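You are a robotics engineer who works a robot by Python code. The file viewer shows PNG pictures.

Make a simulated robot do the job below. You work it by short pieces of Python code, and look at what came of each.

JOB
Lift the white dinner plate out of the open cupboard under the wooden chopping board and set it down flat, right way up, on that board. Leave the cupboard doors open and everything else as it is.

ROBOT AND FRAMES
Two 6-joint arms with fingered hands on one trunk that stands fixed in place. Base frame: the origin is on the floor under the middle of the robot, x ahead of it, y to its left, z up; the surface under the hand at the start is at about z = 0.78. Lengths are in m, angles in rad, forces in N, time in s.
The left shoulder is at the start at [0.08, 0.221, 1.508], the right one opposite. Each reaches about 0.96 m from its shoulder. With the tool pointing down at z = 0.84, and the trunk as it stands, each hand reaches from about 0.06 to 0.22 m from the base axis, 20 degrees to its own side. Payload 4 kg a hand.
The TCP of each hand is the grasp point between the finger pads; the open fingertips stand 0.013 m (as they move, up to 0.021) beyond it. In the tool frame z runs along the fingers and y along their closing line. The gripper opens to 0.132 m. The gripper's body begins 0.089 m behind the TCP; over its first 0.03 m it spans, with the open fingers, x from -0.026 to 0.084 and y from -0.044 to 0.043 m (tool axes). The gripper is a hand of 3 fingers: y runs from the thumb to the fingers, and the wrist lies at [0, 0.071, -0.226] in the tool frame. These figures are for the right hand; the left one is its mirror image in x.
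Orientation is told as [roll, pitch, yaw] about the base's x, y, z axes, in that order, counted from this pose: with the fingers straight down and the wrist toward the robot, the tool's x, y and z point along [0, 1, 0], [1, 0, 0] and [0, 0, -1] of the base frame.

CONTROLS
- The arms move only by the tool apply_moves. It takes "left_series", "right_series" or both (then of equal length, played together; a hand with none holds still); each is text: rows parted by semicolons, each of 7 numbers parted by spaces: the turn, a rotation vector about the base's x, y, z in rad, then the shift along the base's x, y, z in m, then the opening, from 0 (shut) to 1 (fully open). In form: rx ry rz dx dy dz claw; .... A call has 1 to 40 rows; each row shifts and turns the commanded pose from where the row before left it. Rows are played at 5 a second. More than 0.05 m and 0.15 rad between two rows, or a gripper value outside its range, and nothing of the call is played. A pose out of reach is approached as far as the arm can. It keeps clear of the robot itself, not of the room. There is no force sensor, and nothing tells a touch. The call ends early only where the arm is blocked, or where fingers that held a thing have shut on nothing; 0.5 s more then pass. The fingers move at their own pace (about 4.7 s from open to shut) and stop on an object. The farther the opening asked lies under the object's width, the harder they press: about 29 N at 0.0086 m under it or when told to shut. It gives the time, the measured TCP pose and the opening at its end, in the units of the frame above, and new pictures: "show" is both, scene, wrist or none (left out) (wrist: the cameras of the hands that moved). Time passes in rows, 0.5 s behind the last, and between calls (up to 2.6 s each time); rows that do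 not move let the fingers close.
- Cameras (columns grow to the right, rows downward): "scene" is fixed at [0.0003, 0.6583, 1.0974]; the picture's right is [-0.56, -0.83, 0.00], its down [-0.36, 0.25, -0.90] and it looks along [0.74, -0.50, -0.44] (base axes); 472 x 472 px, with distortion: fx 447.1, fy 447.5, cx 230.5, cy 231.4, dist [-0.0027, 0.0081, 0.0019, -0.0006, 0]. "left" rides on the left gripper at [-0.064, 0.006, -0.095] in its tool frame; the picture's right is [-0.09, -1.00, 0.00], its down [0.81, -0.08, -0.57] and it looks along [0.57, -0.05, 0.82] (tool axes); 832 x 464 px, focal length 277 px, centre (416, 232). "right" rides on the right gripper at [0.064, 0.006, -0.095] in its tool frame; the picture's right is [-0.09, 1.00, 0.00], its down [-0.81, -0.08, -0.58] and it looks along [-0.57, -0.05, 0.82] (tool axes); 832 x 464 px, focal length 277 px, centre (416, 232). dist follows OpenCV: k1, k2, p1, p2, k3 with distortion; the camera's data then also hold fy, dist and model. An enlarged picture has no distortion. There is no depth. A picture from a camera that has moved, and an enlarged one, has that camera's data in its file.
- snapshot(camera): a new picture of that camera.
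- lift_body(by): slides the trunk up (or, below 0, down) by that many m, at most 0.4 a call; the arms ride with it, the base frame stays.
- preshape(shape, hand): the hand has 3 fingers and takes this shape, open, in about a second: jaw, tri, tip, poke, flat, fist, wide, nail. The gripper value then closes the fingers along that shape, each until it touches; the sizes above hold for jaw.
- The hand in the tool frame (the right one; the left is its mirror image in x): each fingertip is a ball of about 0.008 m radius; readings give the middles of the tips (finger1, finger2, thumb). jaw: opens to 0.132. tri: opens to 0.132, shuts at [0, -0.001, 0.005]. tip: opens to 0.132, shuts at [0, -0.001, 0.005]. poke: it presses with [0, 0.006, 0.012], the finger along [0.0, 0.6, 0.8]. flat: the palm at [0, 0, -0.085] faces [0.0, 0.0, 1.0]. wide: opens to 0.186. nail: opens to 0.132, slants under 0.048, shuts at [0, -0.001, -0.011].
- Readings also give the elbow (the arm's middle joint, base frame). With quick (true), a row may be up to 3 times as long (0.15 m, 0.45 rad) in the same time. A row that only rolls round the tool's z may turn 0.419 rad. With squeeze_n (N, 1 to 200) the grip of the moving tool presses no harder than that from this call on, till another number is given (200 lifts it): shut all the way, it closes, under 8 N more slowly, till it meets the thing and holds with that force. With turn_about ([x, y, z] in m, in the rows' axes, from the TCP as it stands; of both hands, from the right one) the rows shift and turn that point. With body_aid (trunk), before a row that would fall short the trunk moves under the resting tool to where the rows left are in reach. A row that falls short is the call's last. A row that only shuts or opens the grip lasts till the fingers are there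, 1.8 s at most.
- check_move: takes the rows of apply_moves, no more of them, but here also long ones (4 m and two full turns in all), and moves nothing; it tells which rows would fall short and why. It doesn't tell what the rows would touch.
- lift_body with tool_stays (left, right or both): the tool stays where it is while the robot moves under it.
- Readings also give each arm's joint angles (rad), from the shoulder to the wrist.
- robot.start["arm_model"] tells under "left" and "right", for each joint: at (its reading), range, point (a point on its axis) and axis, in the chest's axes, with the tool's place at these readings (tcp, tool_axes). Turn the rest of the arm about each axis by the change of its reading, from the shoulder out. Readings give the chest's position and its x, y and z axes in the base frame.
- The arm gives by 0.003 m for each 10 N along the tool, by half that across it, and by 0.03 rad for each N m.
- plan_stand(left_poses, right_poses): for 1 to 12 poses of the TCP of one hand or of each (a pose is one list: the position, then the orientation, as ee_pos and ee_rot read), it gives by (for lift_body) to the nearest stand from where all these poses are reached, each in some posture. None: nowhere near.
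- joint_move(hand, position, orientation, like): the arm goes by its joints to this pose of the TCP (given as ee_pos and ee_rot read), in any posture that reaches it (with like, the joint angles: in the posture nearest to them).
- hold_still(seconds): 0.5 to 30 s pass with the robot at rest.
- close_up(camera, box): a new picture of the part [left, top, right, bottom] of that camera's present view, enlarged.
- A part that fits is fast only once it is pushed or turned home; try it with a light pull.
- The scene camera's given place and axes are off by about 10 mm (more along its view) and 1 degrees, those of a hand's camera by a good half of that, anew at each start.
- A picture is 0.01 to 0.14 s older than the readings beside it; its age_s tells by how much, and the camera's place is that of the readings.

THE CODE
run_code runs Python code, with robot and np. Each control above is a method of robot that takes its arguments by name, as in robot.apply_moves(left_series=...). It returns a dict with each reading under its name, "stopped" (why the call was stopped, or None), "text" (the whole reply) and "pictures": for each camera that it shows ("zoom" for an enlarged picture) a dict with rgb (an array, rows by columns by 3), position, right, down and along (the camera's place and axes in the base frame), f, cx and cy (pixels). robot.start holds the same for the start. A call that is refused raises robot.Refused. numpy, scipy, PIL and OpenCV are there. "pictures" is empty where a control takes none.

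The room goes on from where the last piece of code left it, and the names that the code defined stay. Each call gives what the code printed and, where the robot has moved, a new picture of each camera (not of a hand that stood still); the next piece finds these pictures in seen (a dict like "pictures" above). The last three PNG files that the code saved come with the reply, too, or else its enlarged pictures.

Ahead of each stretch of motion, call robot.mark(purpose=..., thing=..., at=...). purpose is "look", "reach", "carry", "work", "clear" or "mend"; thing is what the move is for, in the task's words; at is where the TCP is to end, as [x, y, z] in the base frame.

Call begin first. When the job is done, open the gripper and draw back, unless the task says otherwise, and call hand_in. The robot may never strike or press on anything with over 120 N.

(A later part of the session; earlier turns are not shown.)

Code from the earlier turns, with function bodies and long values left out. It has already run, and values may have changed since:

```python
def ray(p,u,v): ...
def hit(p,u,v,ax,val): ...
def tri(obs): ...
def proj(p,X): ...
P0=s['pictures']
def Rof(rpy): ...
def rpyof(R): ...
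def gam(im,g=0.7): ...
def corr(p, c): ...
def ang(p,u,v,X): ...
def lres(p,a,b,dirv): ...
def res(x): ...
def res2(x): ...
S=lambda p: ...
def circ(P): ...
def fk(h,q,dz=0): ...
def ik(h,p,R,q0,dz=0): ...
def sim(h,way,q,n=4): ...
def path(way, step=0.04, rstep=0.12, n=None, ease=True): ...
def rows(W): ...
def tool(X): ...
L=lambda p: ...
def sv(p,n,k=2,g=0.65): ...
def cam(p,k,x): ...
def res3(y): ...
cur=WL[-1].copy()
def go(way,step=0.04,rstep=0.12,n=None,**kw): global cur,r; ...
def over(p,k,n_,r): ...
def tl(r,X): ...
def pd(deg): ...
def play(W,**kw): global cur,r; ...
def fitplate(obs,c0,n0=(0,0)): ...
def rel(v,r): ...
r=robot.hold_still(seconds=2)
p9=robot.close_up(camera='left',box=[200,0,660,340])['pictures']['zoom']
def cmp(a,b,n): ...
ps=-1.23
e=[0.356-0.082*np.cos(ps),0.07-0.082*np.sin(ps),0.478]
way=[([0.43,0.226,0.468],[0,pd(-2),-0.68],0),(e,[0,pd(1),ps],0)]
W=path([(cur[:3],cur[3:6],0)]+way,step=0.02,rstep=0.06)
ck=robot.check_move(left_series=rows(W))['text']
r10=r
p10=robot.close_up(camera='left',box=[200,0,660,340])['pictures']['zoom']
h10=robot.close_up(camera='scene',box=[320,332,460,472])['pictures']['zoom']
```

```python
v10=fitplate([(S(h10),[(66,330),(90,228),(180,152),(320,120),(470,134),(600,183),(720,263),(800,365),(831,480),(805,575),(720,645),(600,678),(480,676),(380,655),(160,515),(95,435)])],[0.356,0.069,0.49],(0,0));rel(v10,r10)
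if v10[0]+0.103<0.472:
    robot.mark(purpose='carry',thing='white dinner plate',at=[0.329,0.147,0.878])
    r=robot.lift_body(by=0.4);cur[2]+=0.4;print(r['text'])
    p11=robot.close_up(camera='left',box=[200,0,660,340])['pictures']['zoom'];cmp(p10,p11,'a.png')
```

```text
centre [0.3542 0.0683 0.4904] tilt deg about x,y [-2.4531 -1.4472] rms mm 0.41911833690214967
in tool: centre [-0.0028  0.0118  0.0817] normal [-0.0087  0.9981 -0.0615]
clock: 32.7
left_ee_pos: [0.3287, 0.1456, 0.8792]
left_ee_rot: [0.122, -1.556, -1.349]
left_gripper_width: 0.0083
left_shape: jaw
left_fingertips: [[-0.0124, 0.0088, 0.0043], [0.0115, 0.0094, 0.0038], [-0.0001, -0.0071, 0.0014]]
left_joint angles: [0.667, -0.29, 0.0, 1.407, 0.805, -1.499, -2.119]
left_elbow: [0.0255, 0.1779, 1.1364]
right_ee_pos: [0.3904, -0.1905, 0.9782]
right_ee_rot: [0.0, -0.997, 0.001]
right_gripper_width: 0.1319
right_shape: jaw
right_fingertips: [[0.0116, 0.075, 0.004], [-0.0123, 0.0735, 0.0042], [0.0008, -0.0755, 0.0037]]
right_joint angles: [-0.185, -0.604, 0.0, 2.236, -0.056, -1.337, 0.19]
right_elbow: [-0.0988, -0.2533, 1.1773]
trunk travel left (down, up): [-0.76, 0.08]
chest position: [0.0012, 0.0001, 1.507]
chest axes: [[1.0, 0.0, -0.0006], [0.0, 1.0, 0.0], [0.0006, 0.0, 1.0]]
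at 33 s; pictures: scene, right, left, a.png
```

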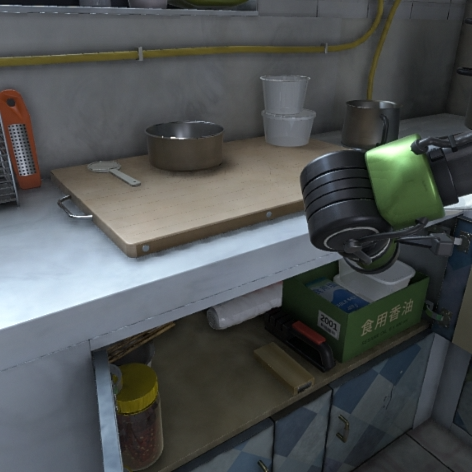

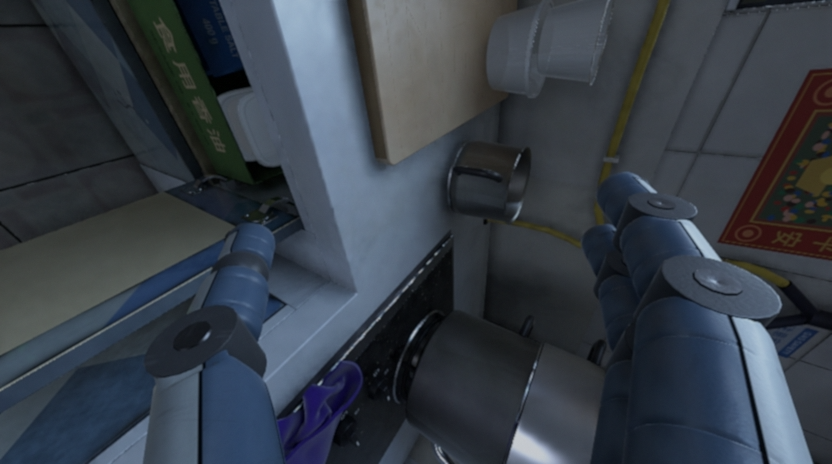

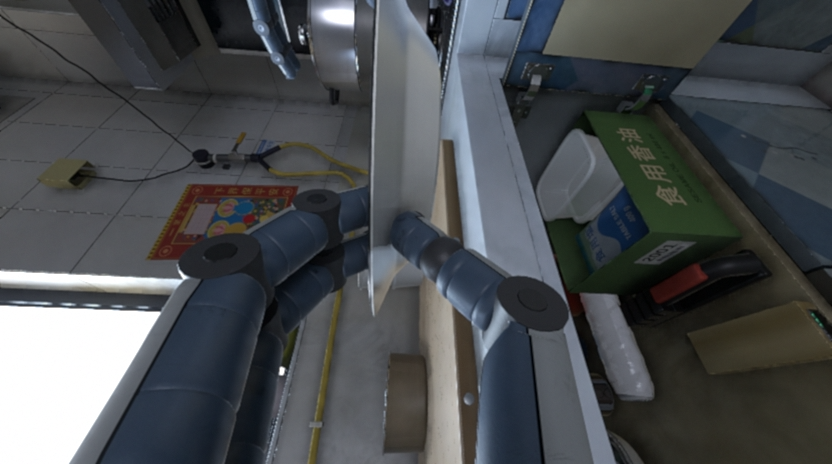

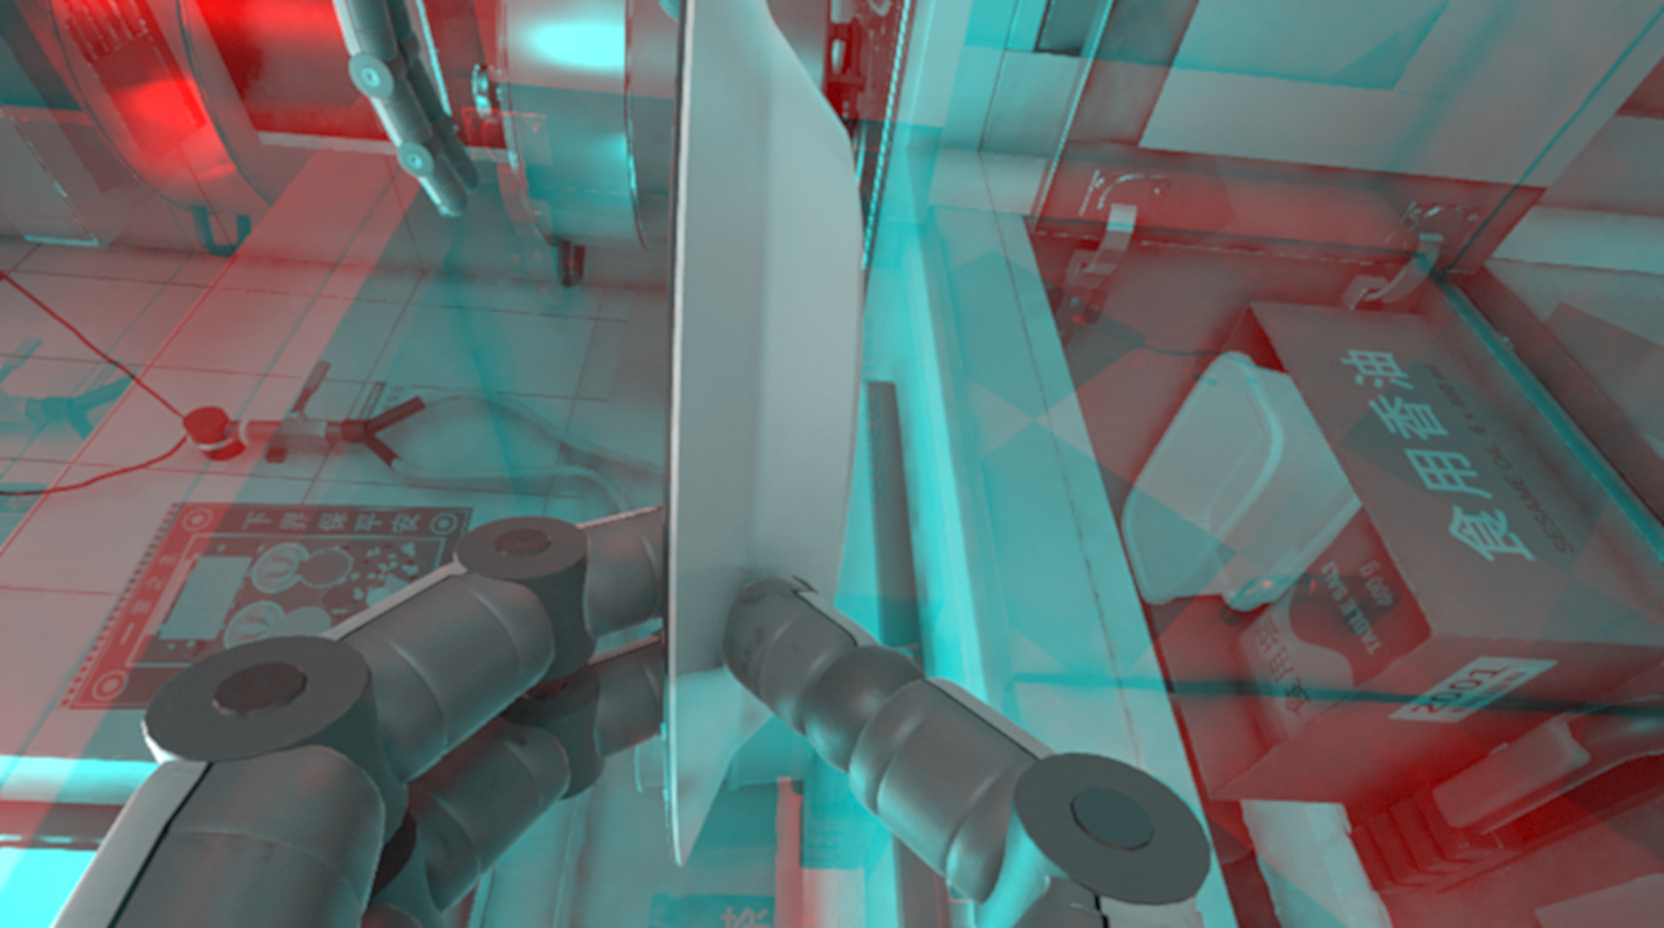

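```python
print('rivet check',proj(L(seen['left']),[0.5687,0.1889,0.7907]))
way=[([0.47,0.125,0.888],[0,pd(4),-0.72],0),([0.62,0.091,0.864],[0,pd(13),-0.25],0)]
W=path([(cur[:3],cur[3:6],0)]+way,step=0.02,rstep=0.06)
q=r['left_joint angles']
for w in W[::2]:
    q,_=ik('left',w[:3],Rof(w[3:6]),q,0);print(w.round(3),q.round(2))
ck=robot.check_move(left_series=rows(W))['text'];print(len(W),ck)
if 'every row is in reach' in ck:
    robot.mark(purpose='carry',thing='white dinner plate',at=[0.62,0.091,0.864])
    go(way,step=0.02,rstep=0.06)
    r12=r
    p12=robot.close_up(camera='left',box=[200,0,760,400])['pictures']['zoom']
    h12=robot.close_up(camera='scene',box=[200,100,360,260])['pictures']['zoom']
    sv(p12,'a.png',g=0.8);sv(h12,'b.png',g=0.9)
```

```text
rivet check [[471.6459 397.8659]]
[ 0.329  0.147  0.878  0.    -1.553 -1.23   0.   ] [ 0.67 -0.28  0.    1.4   0.8  -1.5  -2.12]
[ 0.345  0.145  0.881  0.    -1.552 -1.167  0.   ] [ 0.64 -0.29  0.    1.42  0.83 -1.44 -2.06]
[ 0.377  0.141  0.885  0.    -1.545 -1.048  0.   ] [ 0.55 -0.31  0.    1.45  0.89 -1.31 -1.92]
[ 0.409  0.136  0.887  0.    -1.532 -0.931  0.   ] [ 0.45 -0.32  0.    1.47  0.92 -1.16 -1.77]
[ 0.442  0.13   0.888  0.    -1.516 -0.815  0.   ] [ 0.32 -0.31  0.    1.48  0.91 -0.99 -1.59]
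[ 0.476  0.124  0.888  0.    -1.498 -0.7    0.   ] [ 0.19 -0.29  0.    1.48  0.86 -0.83 -1.38]
[ 0.511  0.117  0.886  0.    -1.472 -0.586  0.   ] [ 0.07 -0.25  0.    1.46  0.73 -0.69 -1.11]
[ 0.546  0.109  0.881  0.    -1.436 -0.474  0.   ] [-0.05 -0.19  0.    1.42  0.51 -0.6  -0.76]
[ 0.582  0.1    0.873  0.    -1.393 -0.363  0.   ] [-0.15 -0.1   0.    1.34  0.26 -0.57 -0.38]
[ 0.613  0.093  0.866  0.    -1.353 -0.269  0.   ] [-0.22 -0.01  0.    1.25  0.06 -0.58 -0.09]
20 every row is in reach
left fingertips at the last pose, as now bent (base frame): [[0.624, 0.077, 0.873], [0.629, 0.1, 0.873], [0.62, 0.09, 0.858]]
stopped None cmd [ 0.62    0.091   0.864   0.     -1.3439 -0.25    0.    ]
left_ee_pos [0.6198, 0.0897, 0.8659]
left_ee_rot [-0.021, -1.344, -0.226]
left_gripper_width 0.0083
left_fingertips [[-0.0124, 0.0088, 0.0043], [0.0115, 0.0094, 0.0038], [-0.0001, -0.0071, 0.0014]]
left_joint angles [-0.23, 0.007, 0.0, 1.234, 0.026, -0.595, -0.031]
chest position [0.0027, -0.0003, 1.5067]
at 37 s; pictures: scene, left, a.png, b.png
```

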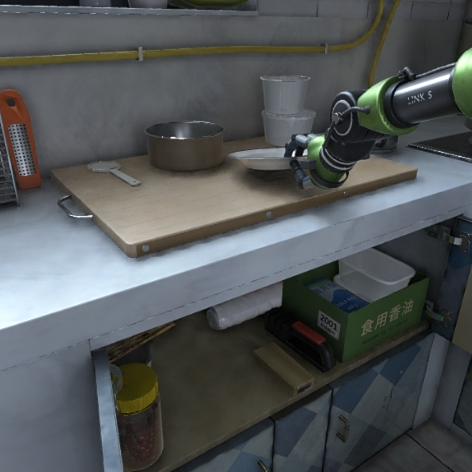

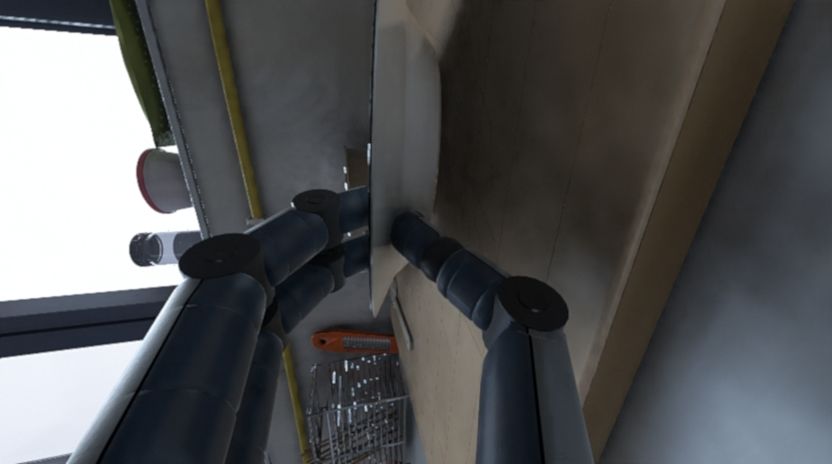

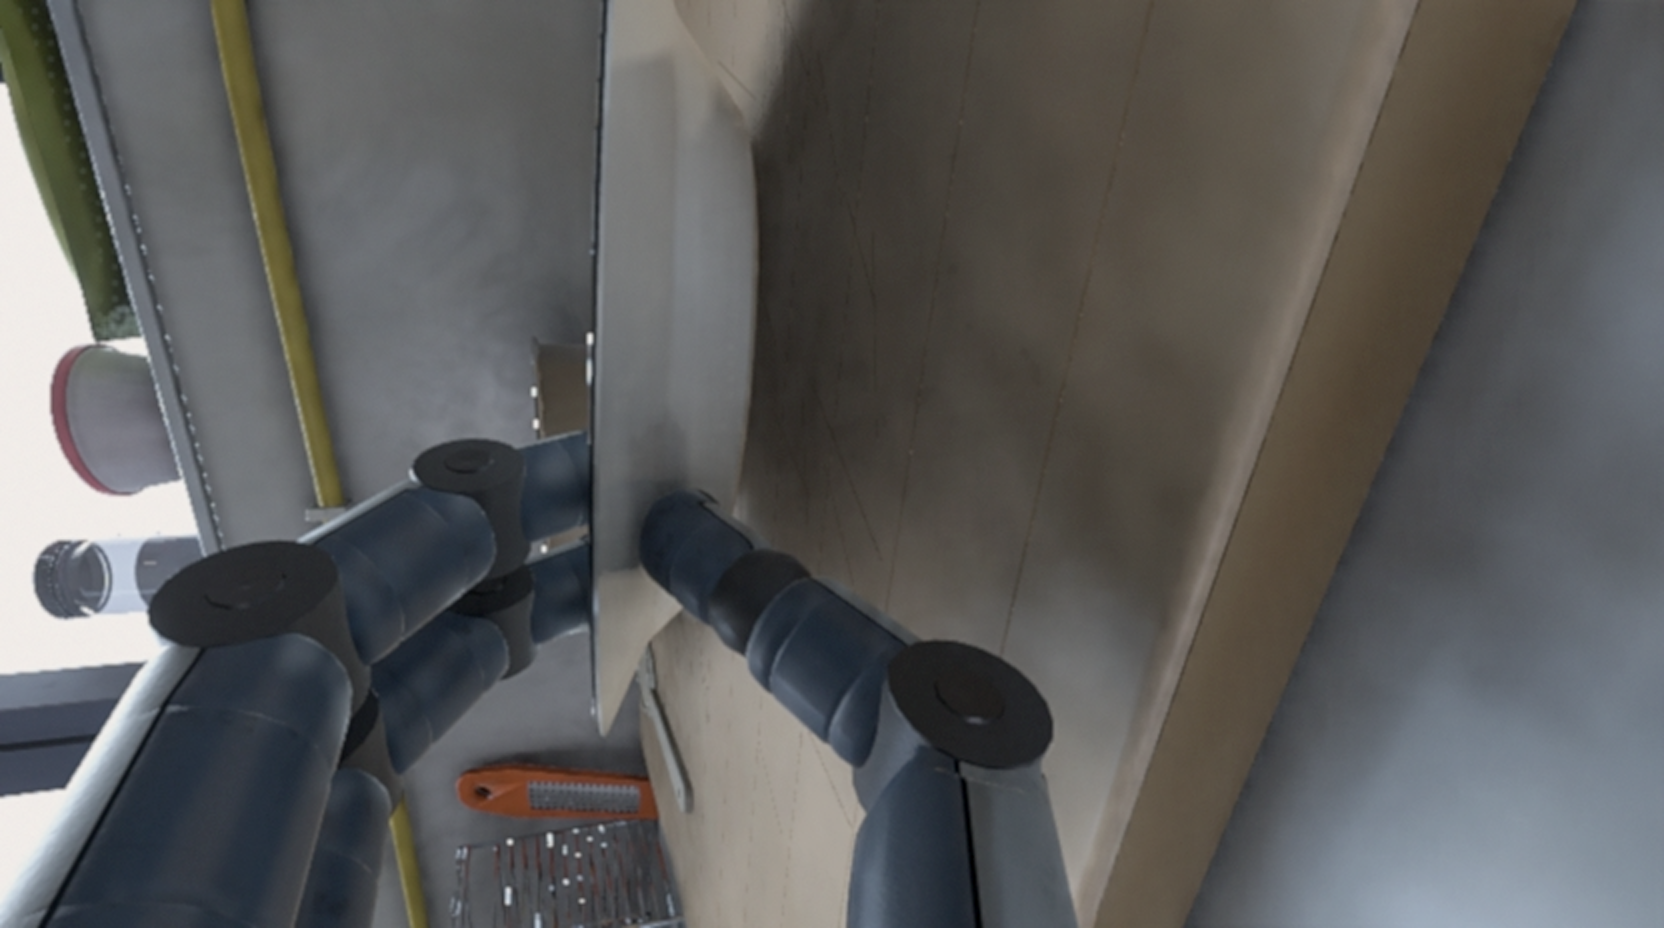

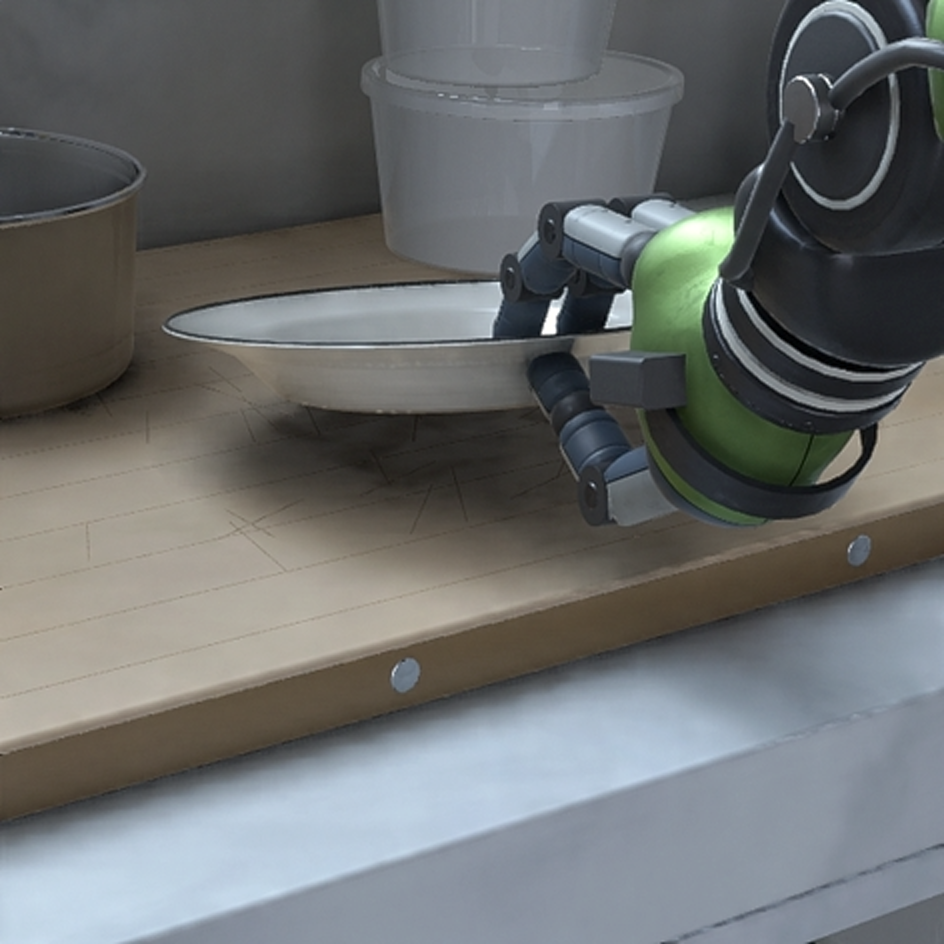

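```python
print(tri([(S(h12),412/2,532/2),(L(p12),882/2,560/2)]))
print(tri([(S(h12),287/2,571/2),(L(p12),853/2,828/2)]))
for z in (0.798,0.802,0.806):
    print(z,'edge L',[hit(L(p12),u/2,v/2,2,z)[:2] for u,v in [(1418,2),(1095,925)]],'edge S',[hit(S(h12),u/2,v/2,2,z)[:2] for u,v in [(2,755),(940,507)]])
    print('   grain L',[hit(L(p12),u/2,v/2,2,z)[:2] for u,v in [(1150,10),(1005,645)]],'S',[hit(S(h12),u/2,v/2,2,z)[:2] for u,v in [(2,697),(450,594)]])
```

```text
(array([0.6563, 0.1155, 0.7959]), [0.001824057099490934, 0.0018240570994910179])
(array([0.6346, 0.186 , 0.8044]), [8.863493267314157e-06, 8.863493267097252e-06])
0.798 edge L [array([0.5714, 0.0214]), array([0.5708, 0.1438])] edge S [array([0.5725, 0.3302]), array([ 0.5736, -0.057 ])]
   grain L [array([0.6034, 0.0123]), array([0.603, 0.11 ])] S [array([0.6084, 0.309 ]), array([0.602 , 0.1442])]
0.802 edge L [array([0.5687, 0.0227]), array([0.5681, 0.1391])] edge S [array([0.5648, 0.3346]), array([ 0.5659, -0.0474])]
   grain L [array([0.5991, 0.014 ]), array([0.5988, 0.107 ])] S [array([0.6002, 0.3137]), array([0.5939, 0.1511])]
0.806 edge L [array([0.5659, 0.0239]), array([0.5654, 0.1345])] edge S [array([0.5571, 0.3391]), array([ 0.5582, -0.0378])]
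   grain L [array([0.5949, 0.0157]), array([0.5945, 0.104 ])] S [array([0.592 , 0.3184]), array([0.5858, 0.158 ])]
at 37 s; pictures: none, as the robot has not moved
```

```python
robot.mark(purpose='carry',thing='white dinner plate',at=[0.617,0.092,0.827])
go([([0.62,0.091,0.851],[0,pd(16),-0.25],0),([0.619,0.0913,0.839],[0,pd(22),-0.25],0),([0.618,0.0916,0.831],[0,pd(28),-0.25],0),([0.617,0.092,0.826],[0,pd(33),-0.25],0)],step=0.006,rstep=0.05)
r13=r
p13=robot.close_up(camera='left',box=[200,0,660,340])['pictures']['zoom']
h13=robot.close_up(camera='scene',box=[215,120,335,240])['pictures']['zoom']
sv(p13,'a.png',g=0.8);sv(h13,'b.png',g=0.9)
```

```text
stopped None cmd [ 0.617   0.092   0.826   0.     -0.9948 -0.25    0.    ]
left_ee_pos [0.6182, 0.0897, 0.8277]
left_ee_rot [0.001, -1.004, -0.254]
left_gripper_width 0.0089
left_fingertips [[-0.0121, 0.0072, 0.0021], [0.0115, 0.0068, 0.0023], [-0.0002, -0.009, 0.0019]]
left_joint angles [-0.234, 0.119, 0.0, 1.176, 0.003, -0.99, -0.017]
chest position [0.0025, -0.0007, 1.5067]
at 40 s; pictures: scene, left, a.png, b.png
```

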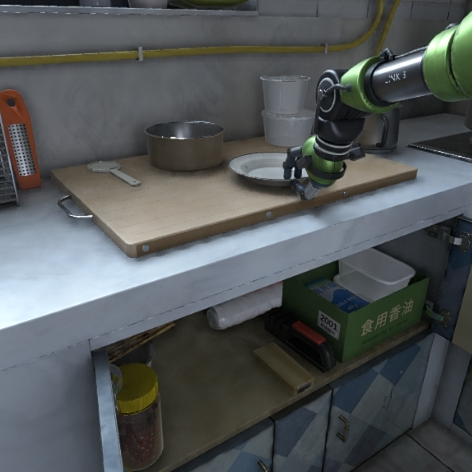

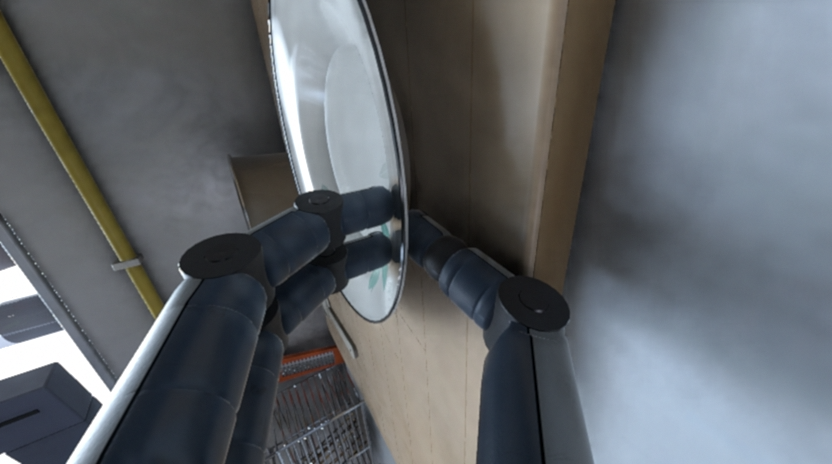

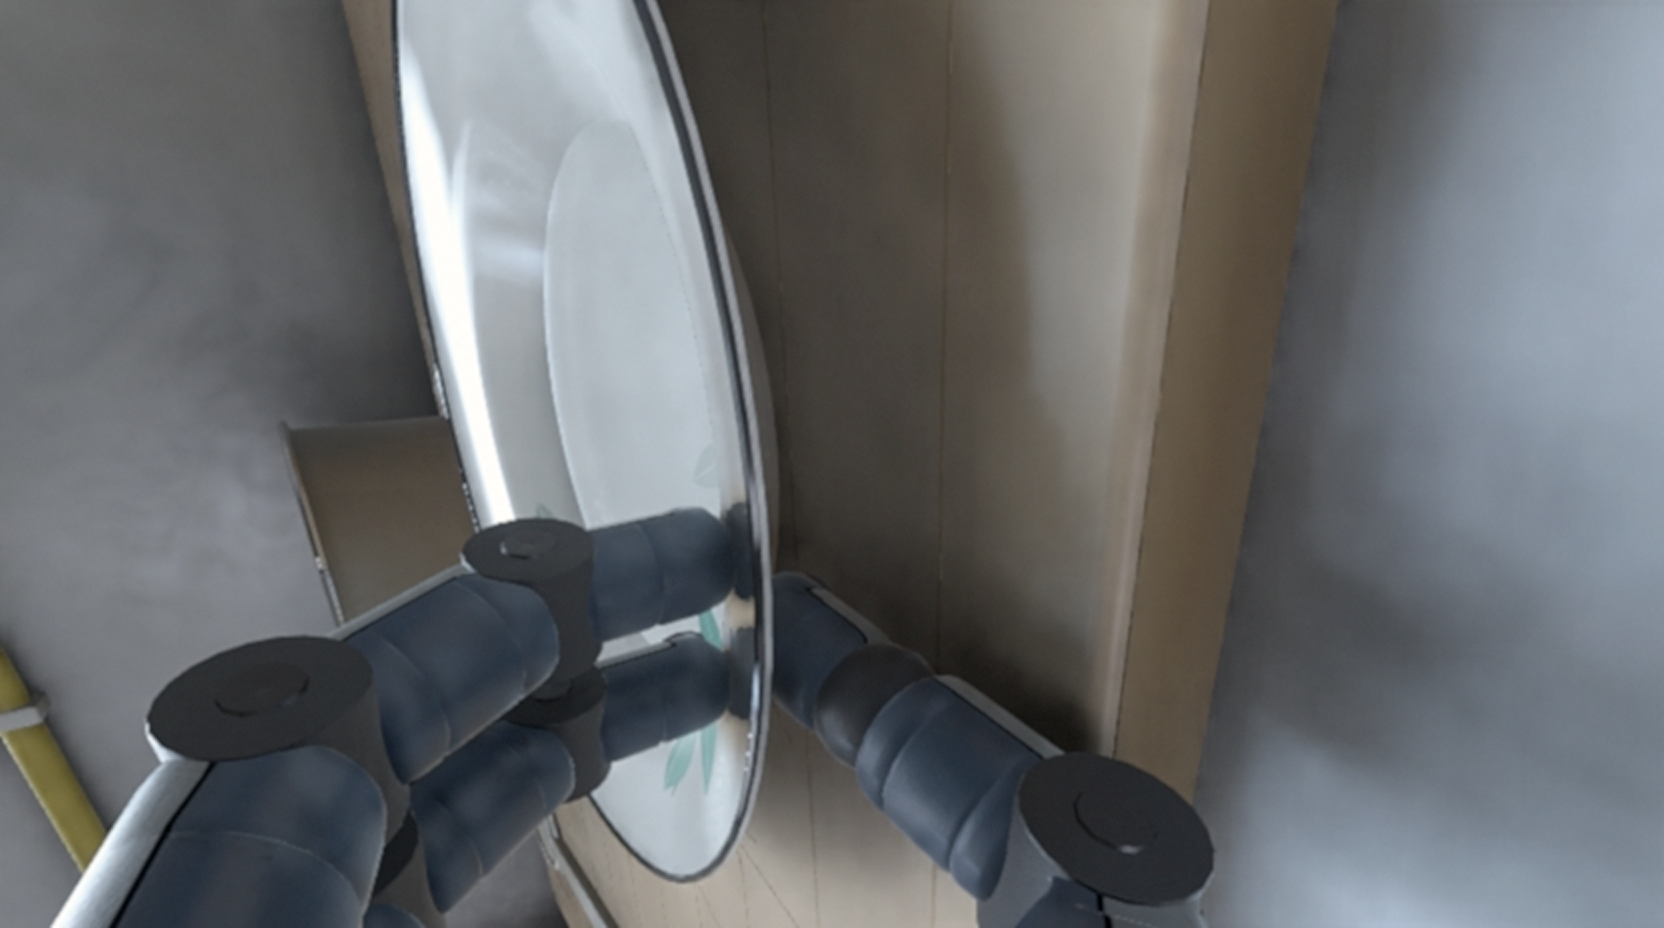

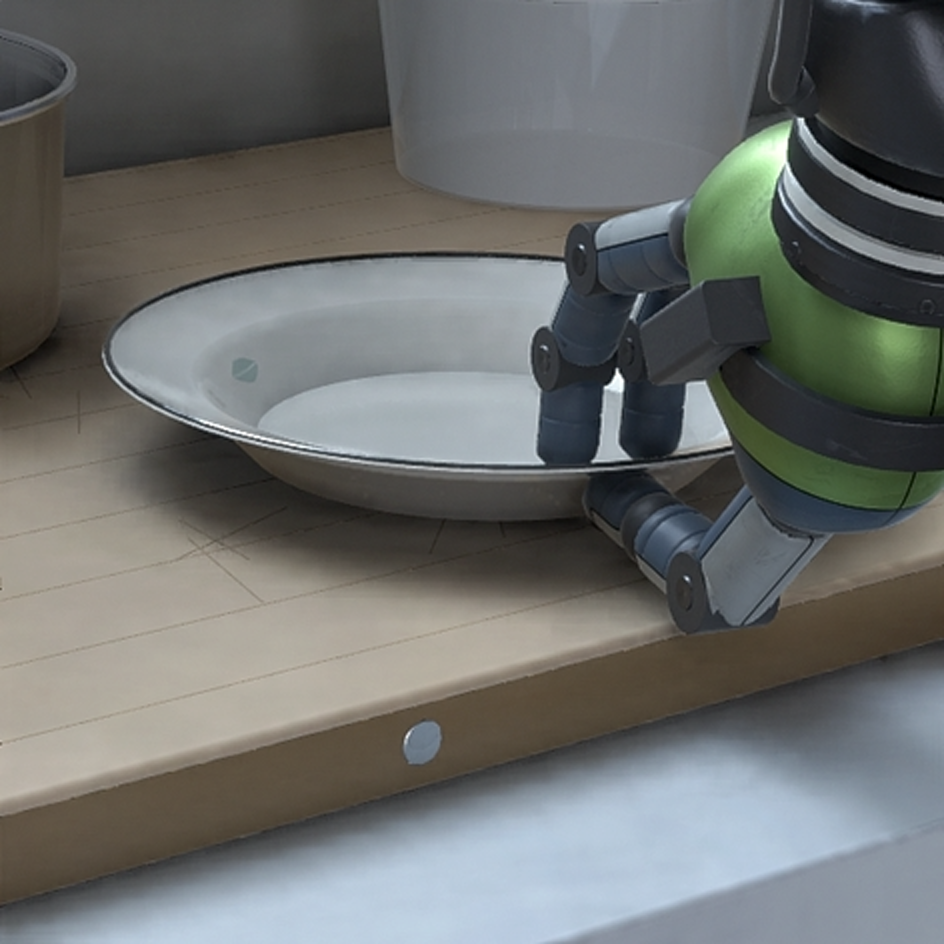

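```python
v13=fitplate([(S(h13),[(107,355),(150,302),(260,267),(420,253),(550,259),(140,398),(250,438),(400,463),(540,469),(700,454)]),(L(p13),[(396,30),(415,250),(460,460),(620,830),(685,878),(745,810),(760,650),(745,400),(700,180),(648,10)])],[0.70,0.07,0.834],(0,0))
d=np.array([np.cos(-0.25),np.sin(-0.25),0]);b=cur[:3].copy();o_=[0,pd(33),-0.25]
seq=[(0,0,0.095),(0.0006,0.002,0.135),(0.0015,0.0048,0.175),(0.003,0.0075,0.2),(0.007,0.0088,0.2),(0.015,0.009,0.2),(0.027,0.0095,0.2),(0.042,0.011,0.2),(0.058,0.014,0.22),(0.075,0.022,0.26),(0.092,0.036,0.30),(0.108,0.054,0.34),(0.122,0.074,0.38),(0.135,0.094,0.42),(0.145,0.11,0.46),(0.15,0.118,0.5)]
W=[np.r_[b-d*a+[0,0,dz],o_,c] for a,dz,c in seq]
ck=robot.check_move(left_series=rows(np.vstack([cur,W])))['text'];print(ck)
if 'every row is in reach' in ck and np.degrees(np.hypot(*v13[3:]))<3.5:
    robot.mark(purpose='clear',thing='white dinner plate',at=[float(a) for a in W[-1][:3]])
    play(W)
    p14=robot.close_up(camera='left',box=[250,0,600,260])['pictures']['zoom']
    h14=robot.close_up(camera='scene',box=[215,120,335,240])['pictures']['zoom']
    sv(p14,'a.png',g=0.8);sv(h14,'b.png',g=0.9)
```

```text
centre [0.6985 0.0683 0.8332] tilt deg about x,y [-0.0666 -0.1817] rms mm 0.4776498662237836
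every row is in reach
left fingertips at the last pose, as now bent (base frame): [[0.475, 0.115, 0.95], [0.481, 0.138, 0.95], [0.469, 0.129, 0.937]]
stopped None cmd [ 0.4717  0.1291  0.944   0.     -0.9948 -0.25    0.5   ] t 43.3
left_ee_pos [0.4733, 0.1281, 0.9452]
left_ee_rot [0.007, -0.993, -0.256]
left_gripper_width 0.0657
left_fingertips [[-0.0119, 0.0413, 0.0055], [0.012, 0.0417, 0.0053], [-0.0004, -0.0417, 0.0037]]
left_joint angles [-0.223, -0.346, 0.0, 1.986, 0.003, -1.346, -0.026]
chest position [0.0002, 0.0003, 1.5082]
at 43 s; pictures: scene, left, a.png, b.png
```

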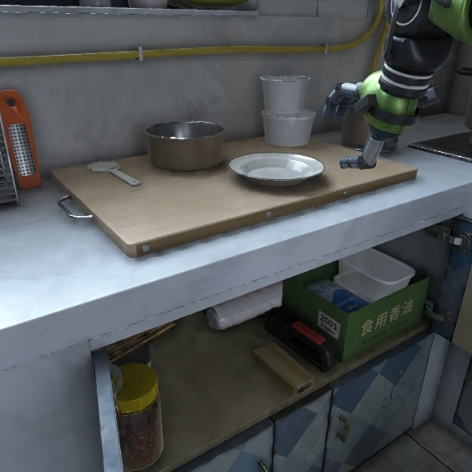

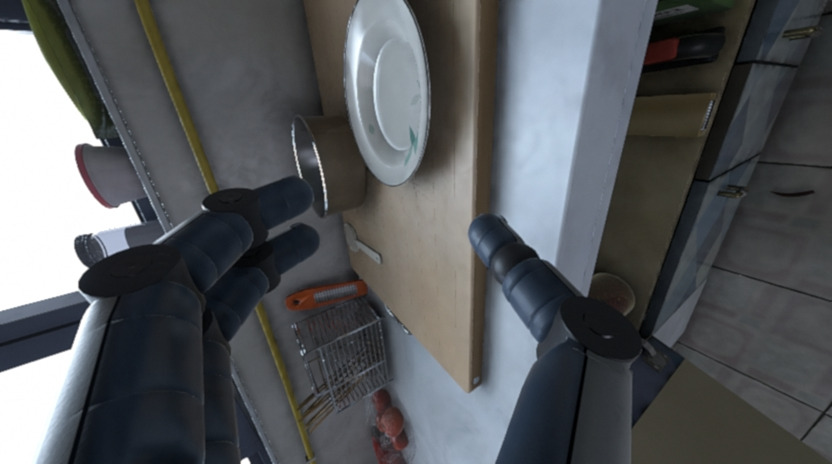

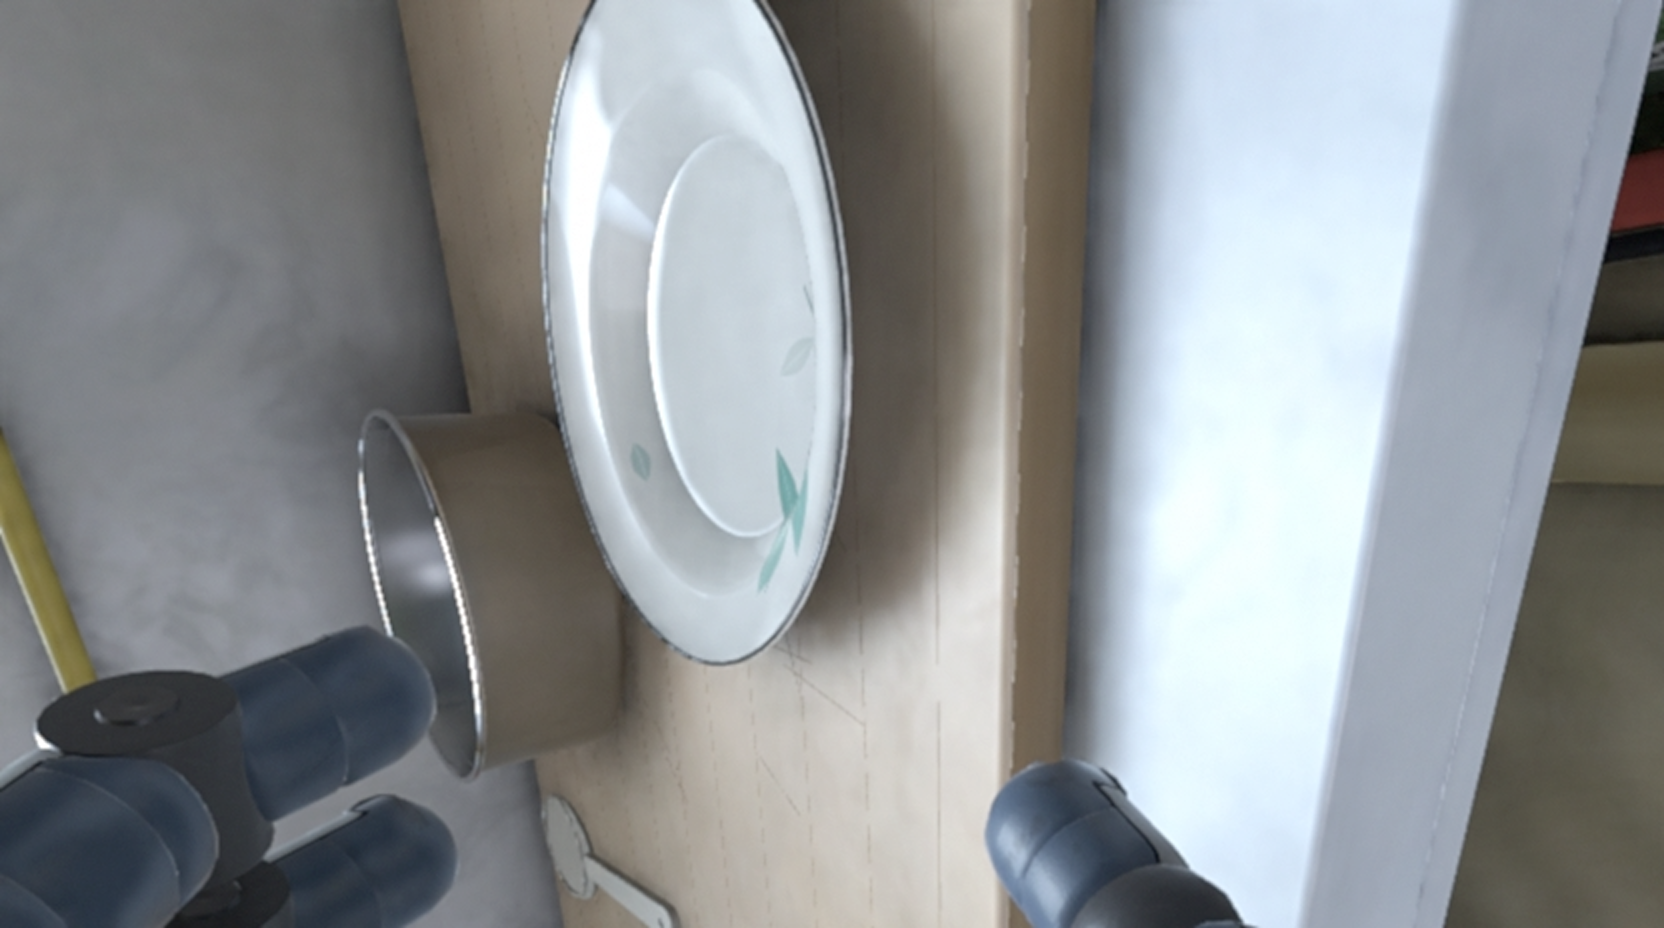

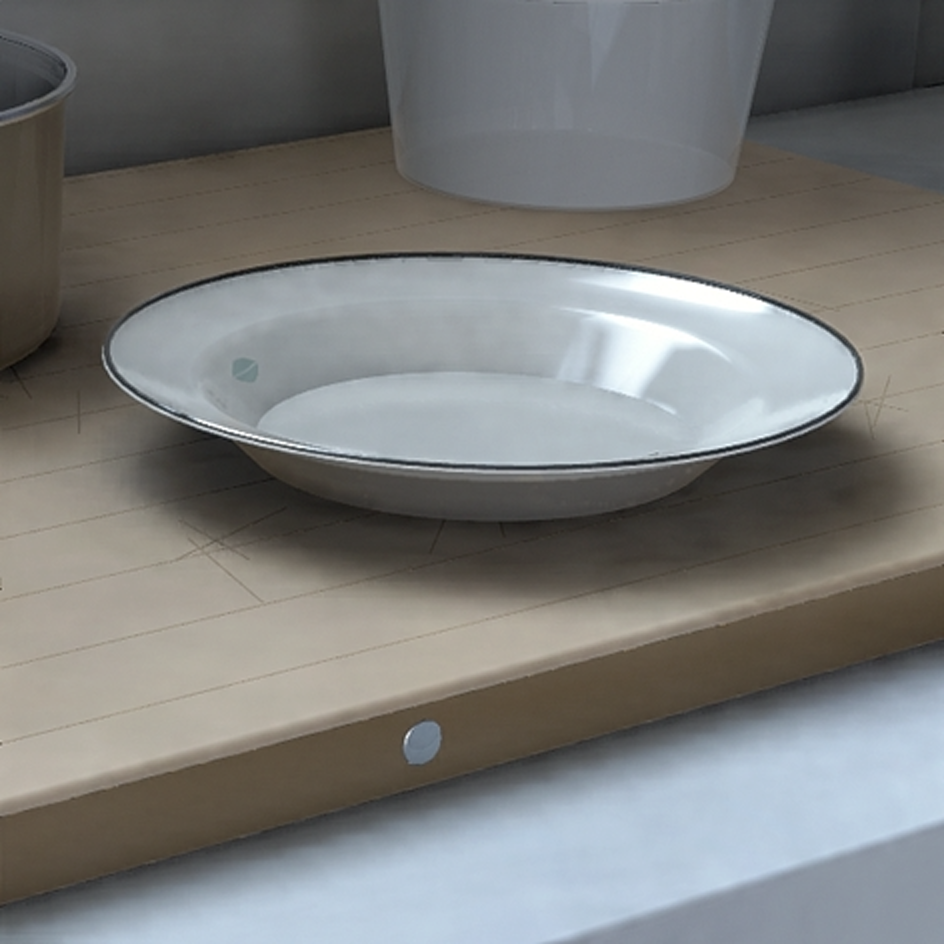

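```python
v14=fitplate([(S(h14),[(107,355),(150,302),(260,267),(420,253),(550,259),(700,281),(810,320),(860,378),(800,430),(700,455),(540,469),(400,464),(250,438),(140,398)]),(L(p14),[(585,10),(546,200),(558,420),(620,585),(720,662),(810,590),(846,400),(825,180),(770,10)])],[0.70,0.07,0.834],(0,0))
cmp(P0['scene'],seen['scene'],'a.png')
```

```text
centre [0.6961 0.0695 0.8342] tilt deg about x,y [-0.0947 -0.3367] rms mm 0.6517285873359859
at 43 s; pictures: a.png
```

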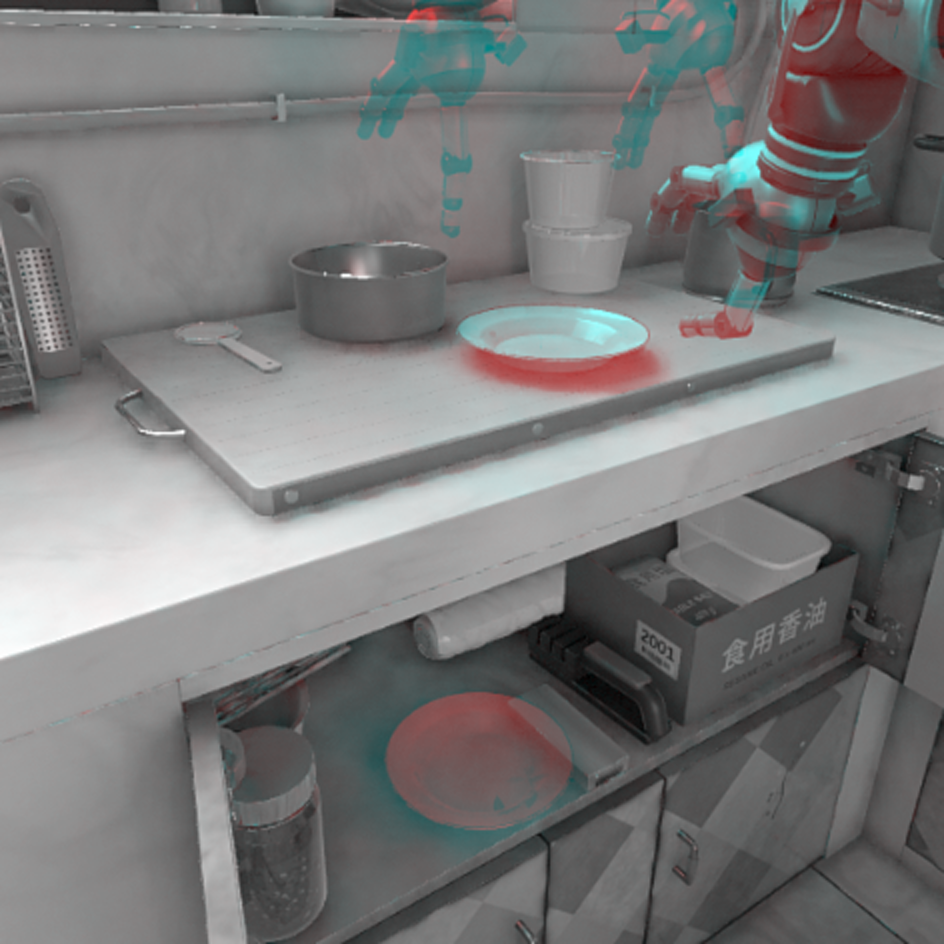

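Request:
hand_in()

```text
Handed in.
```

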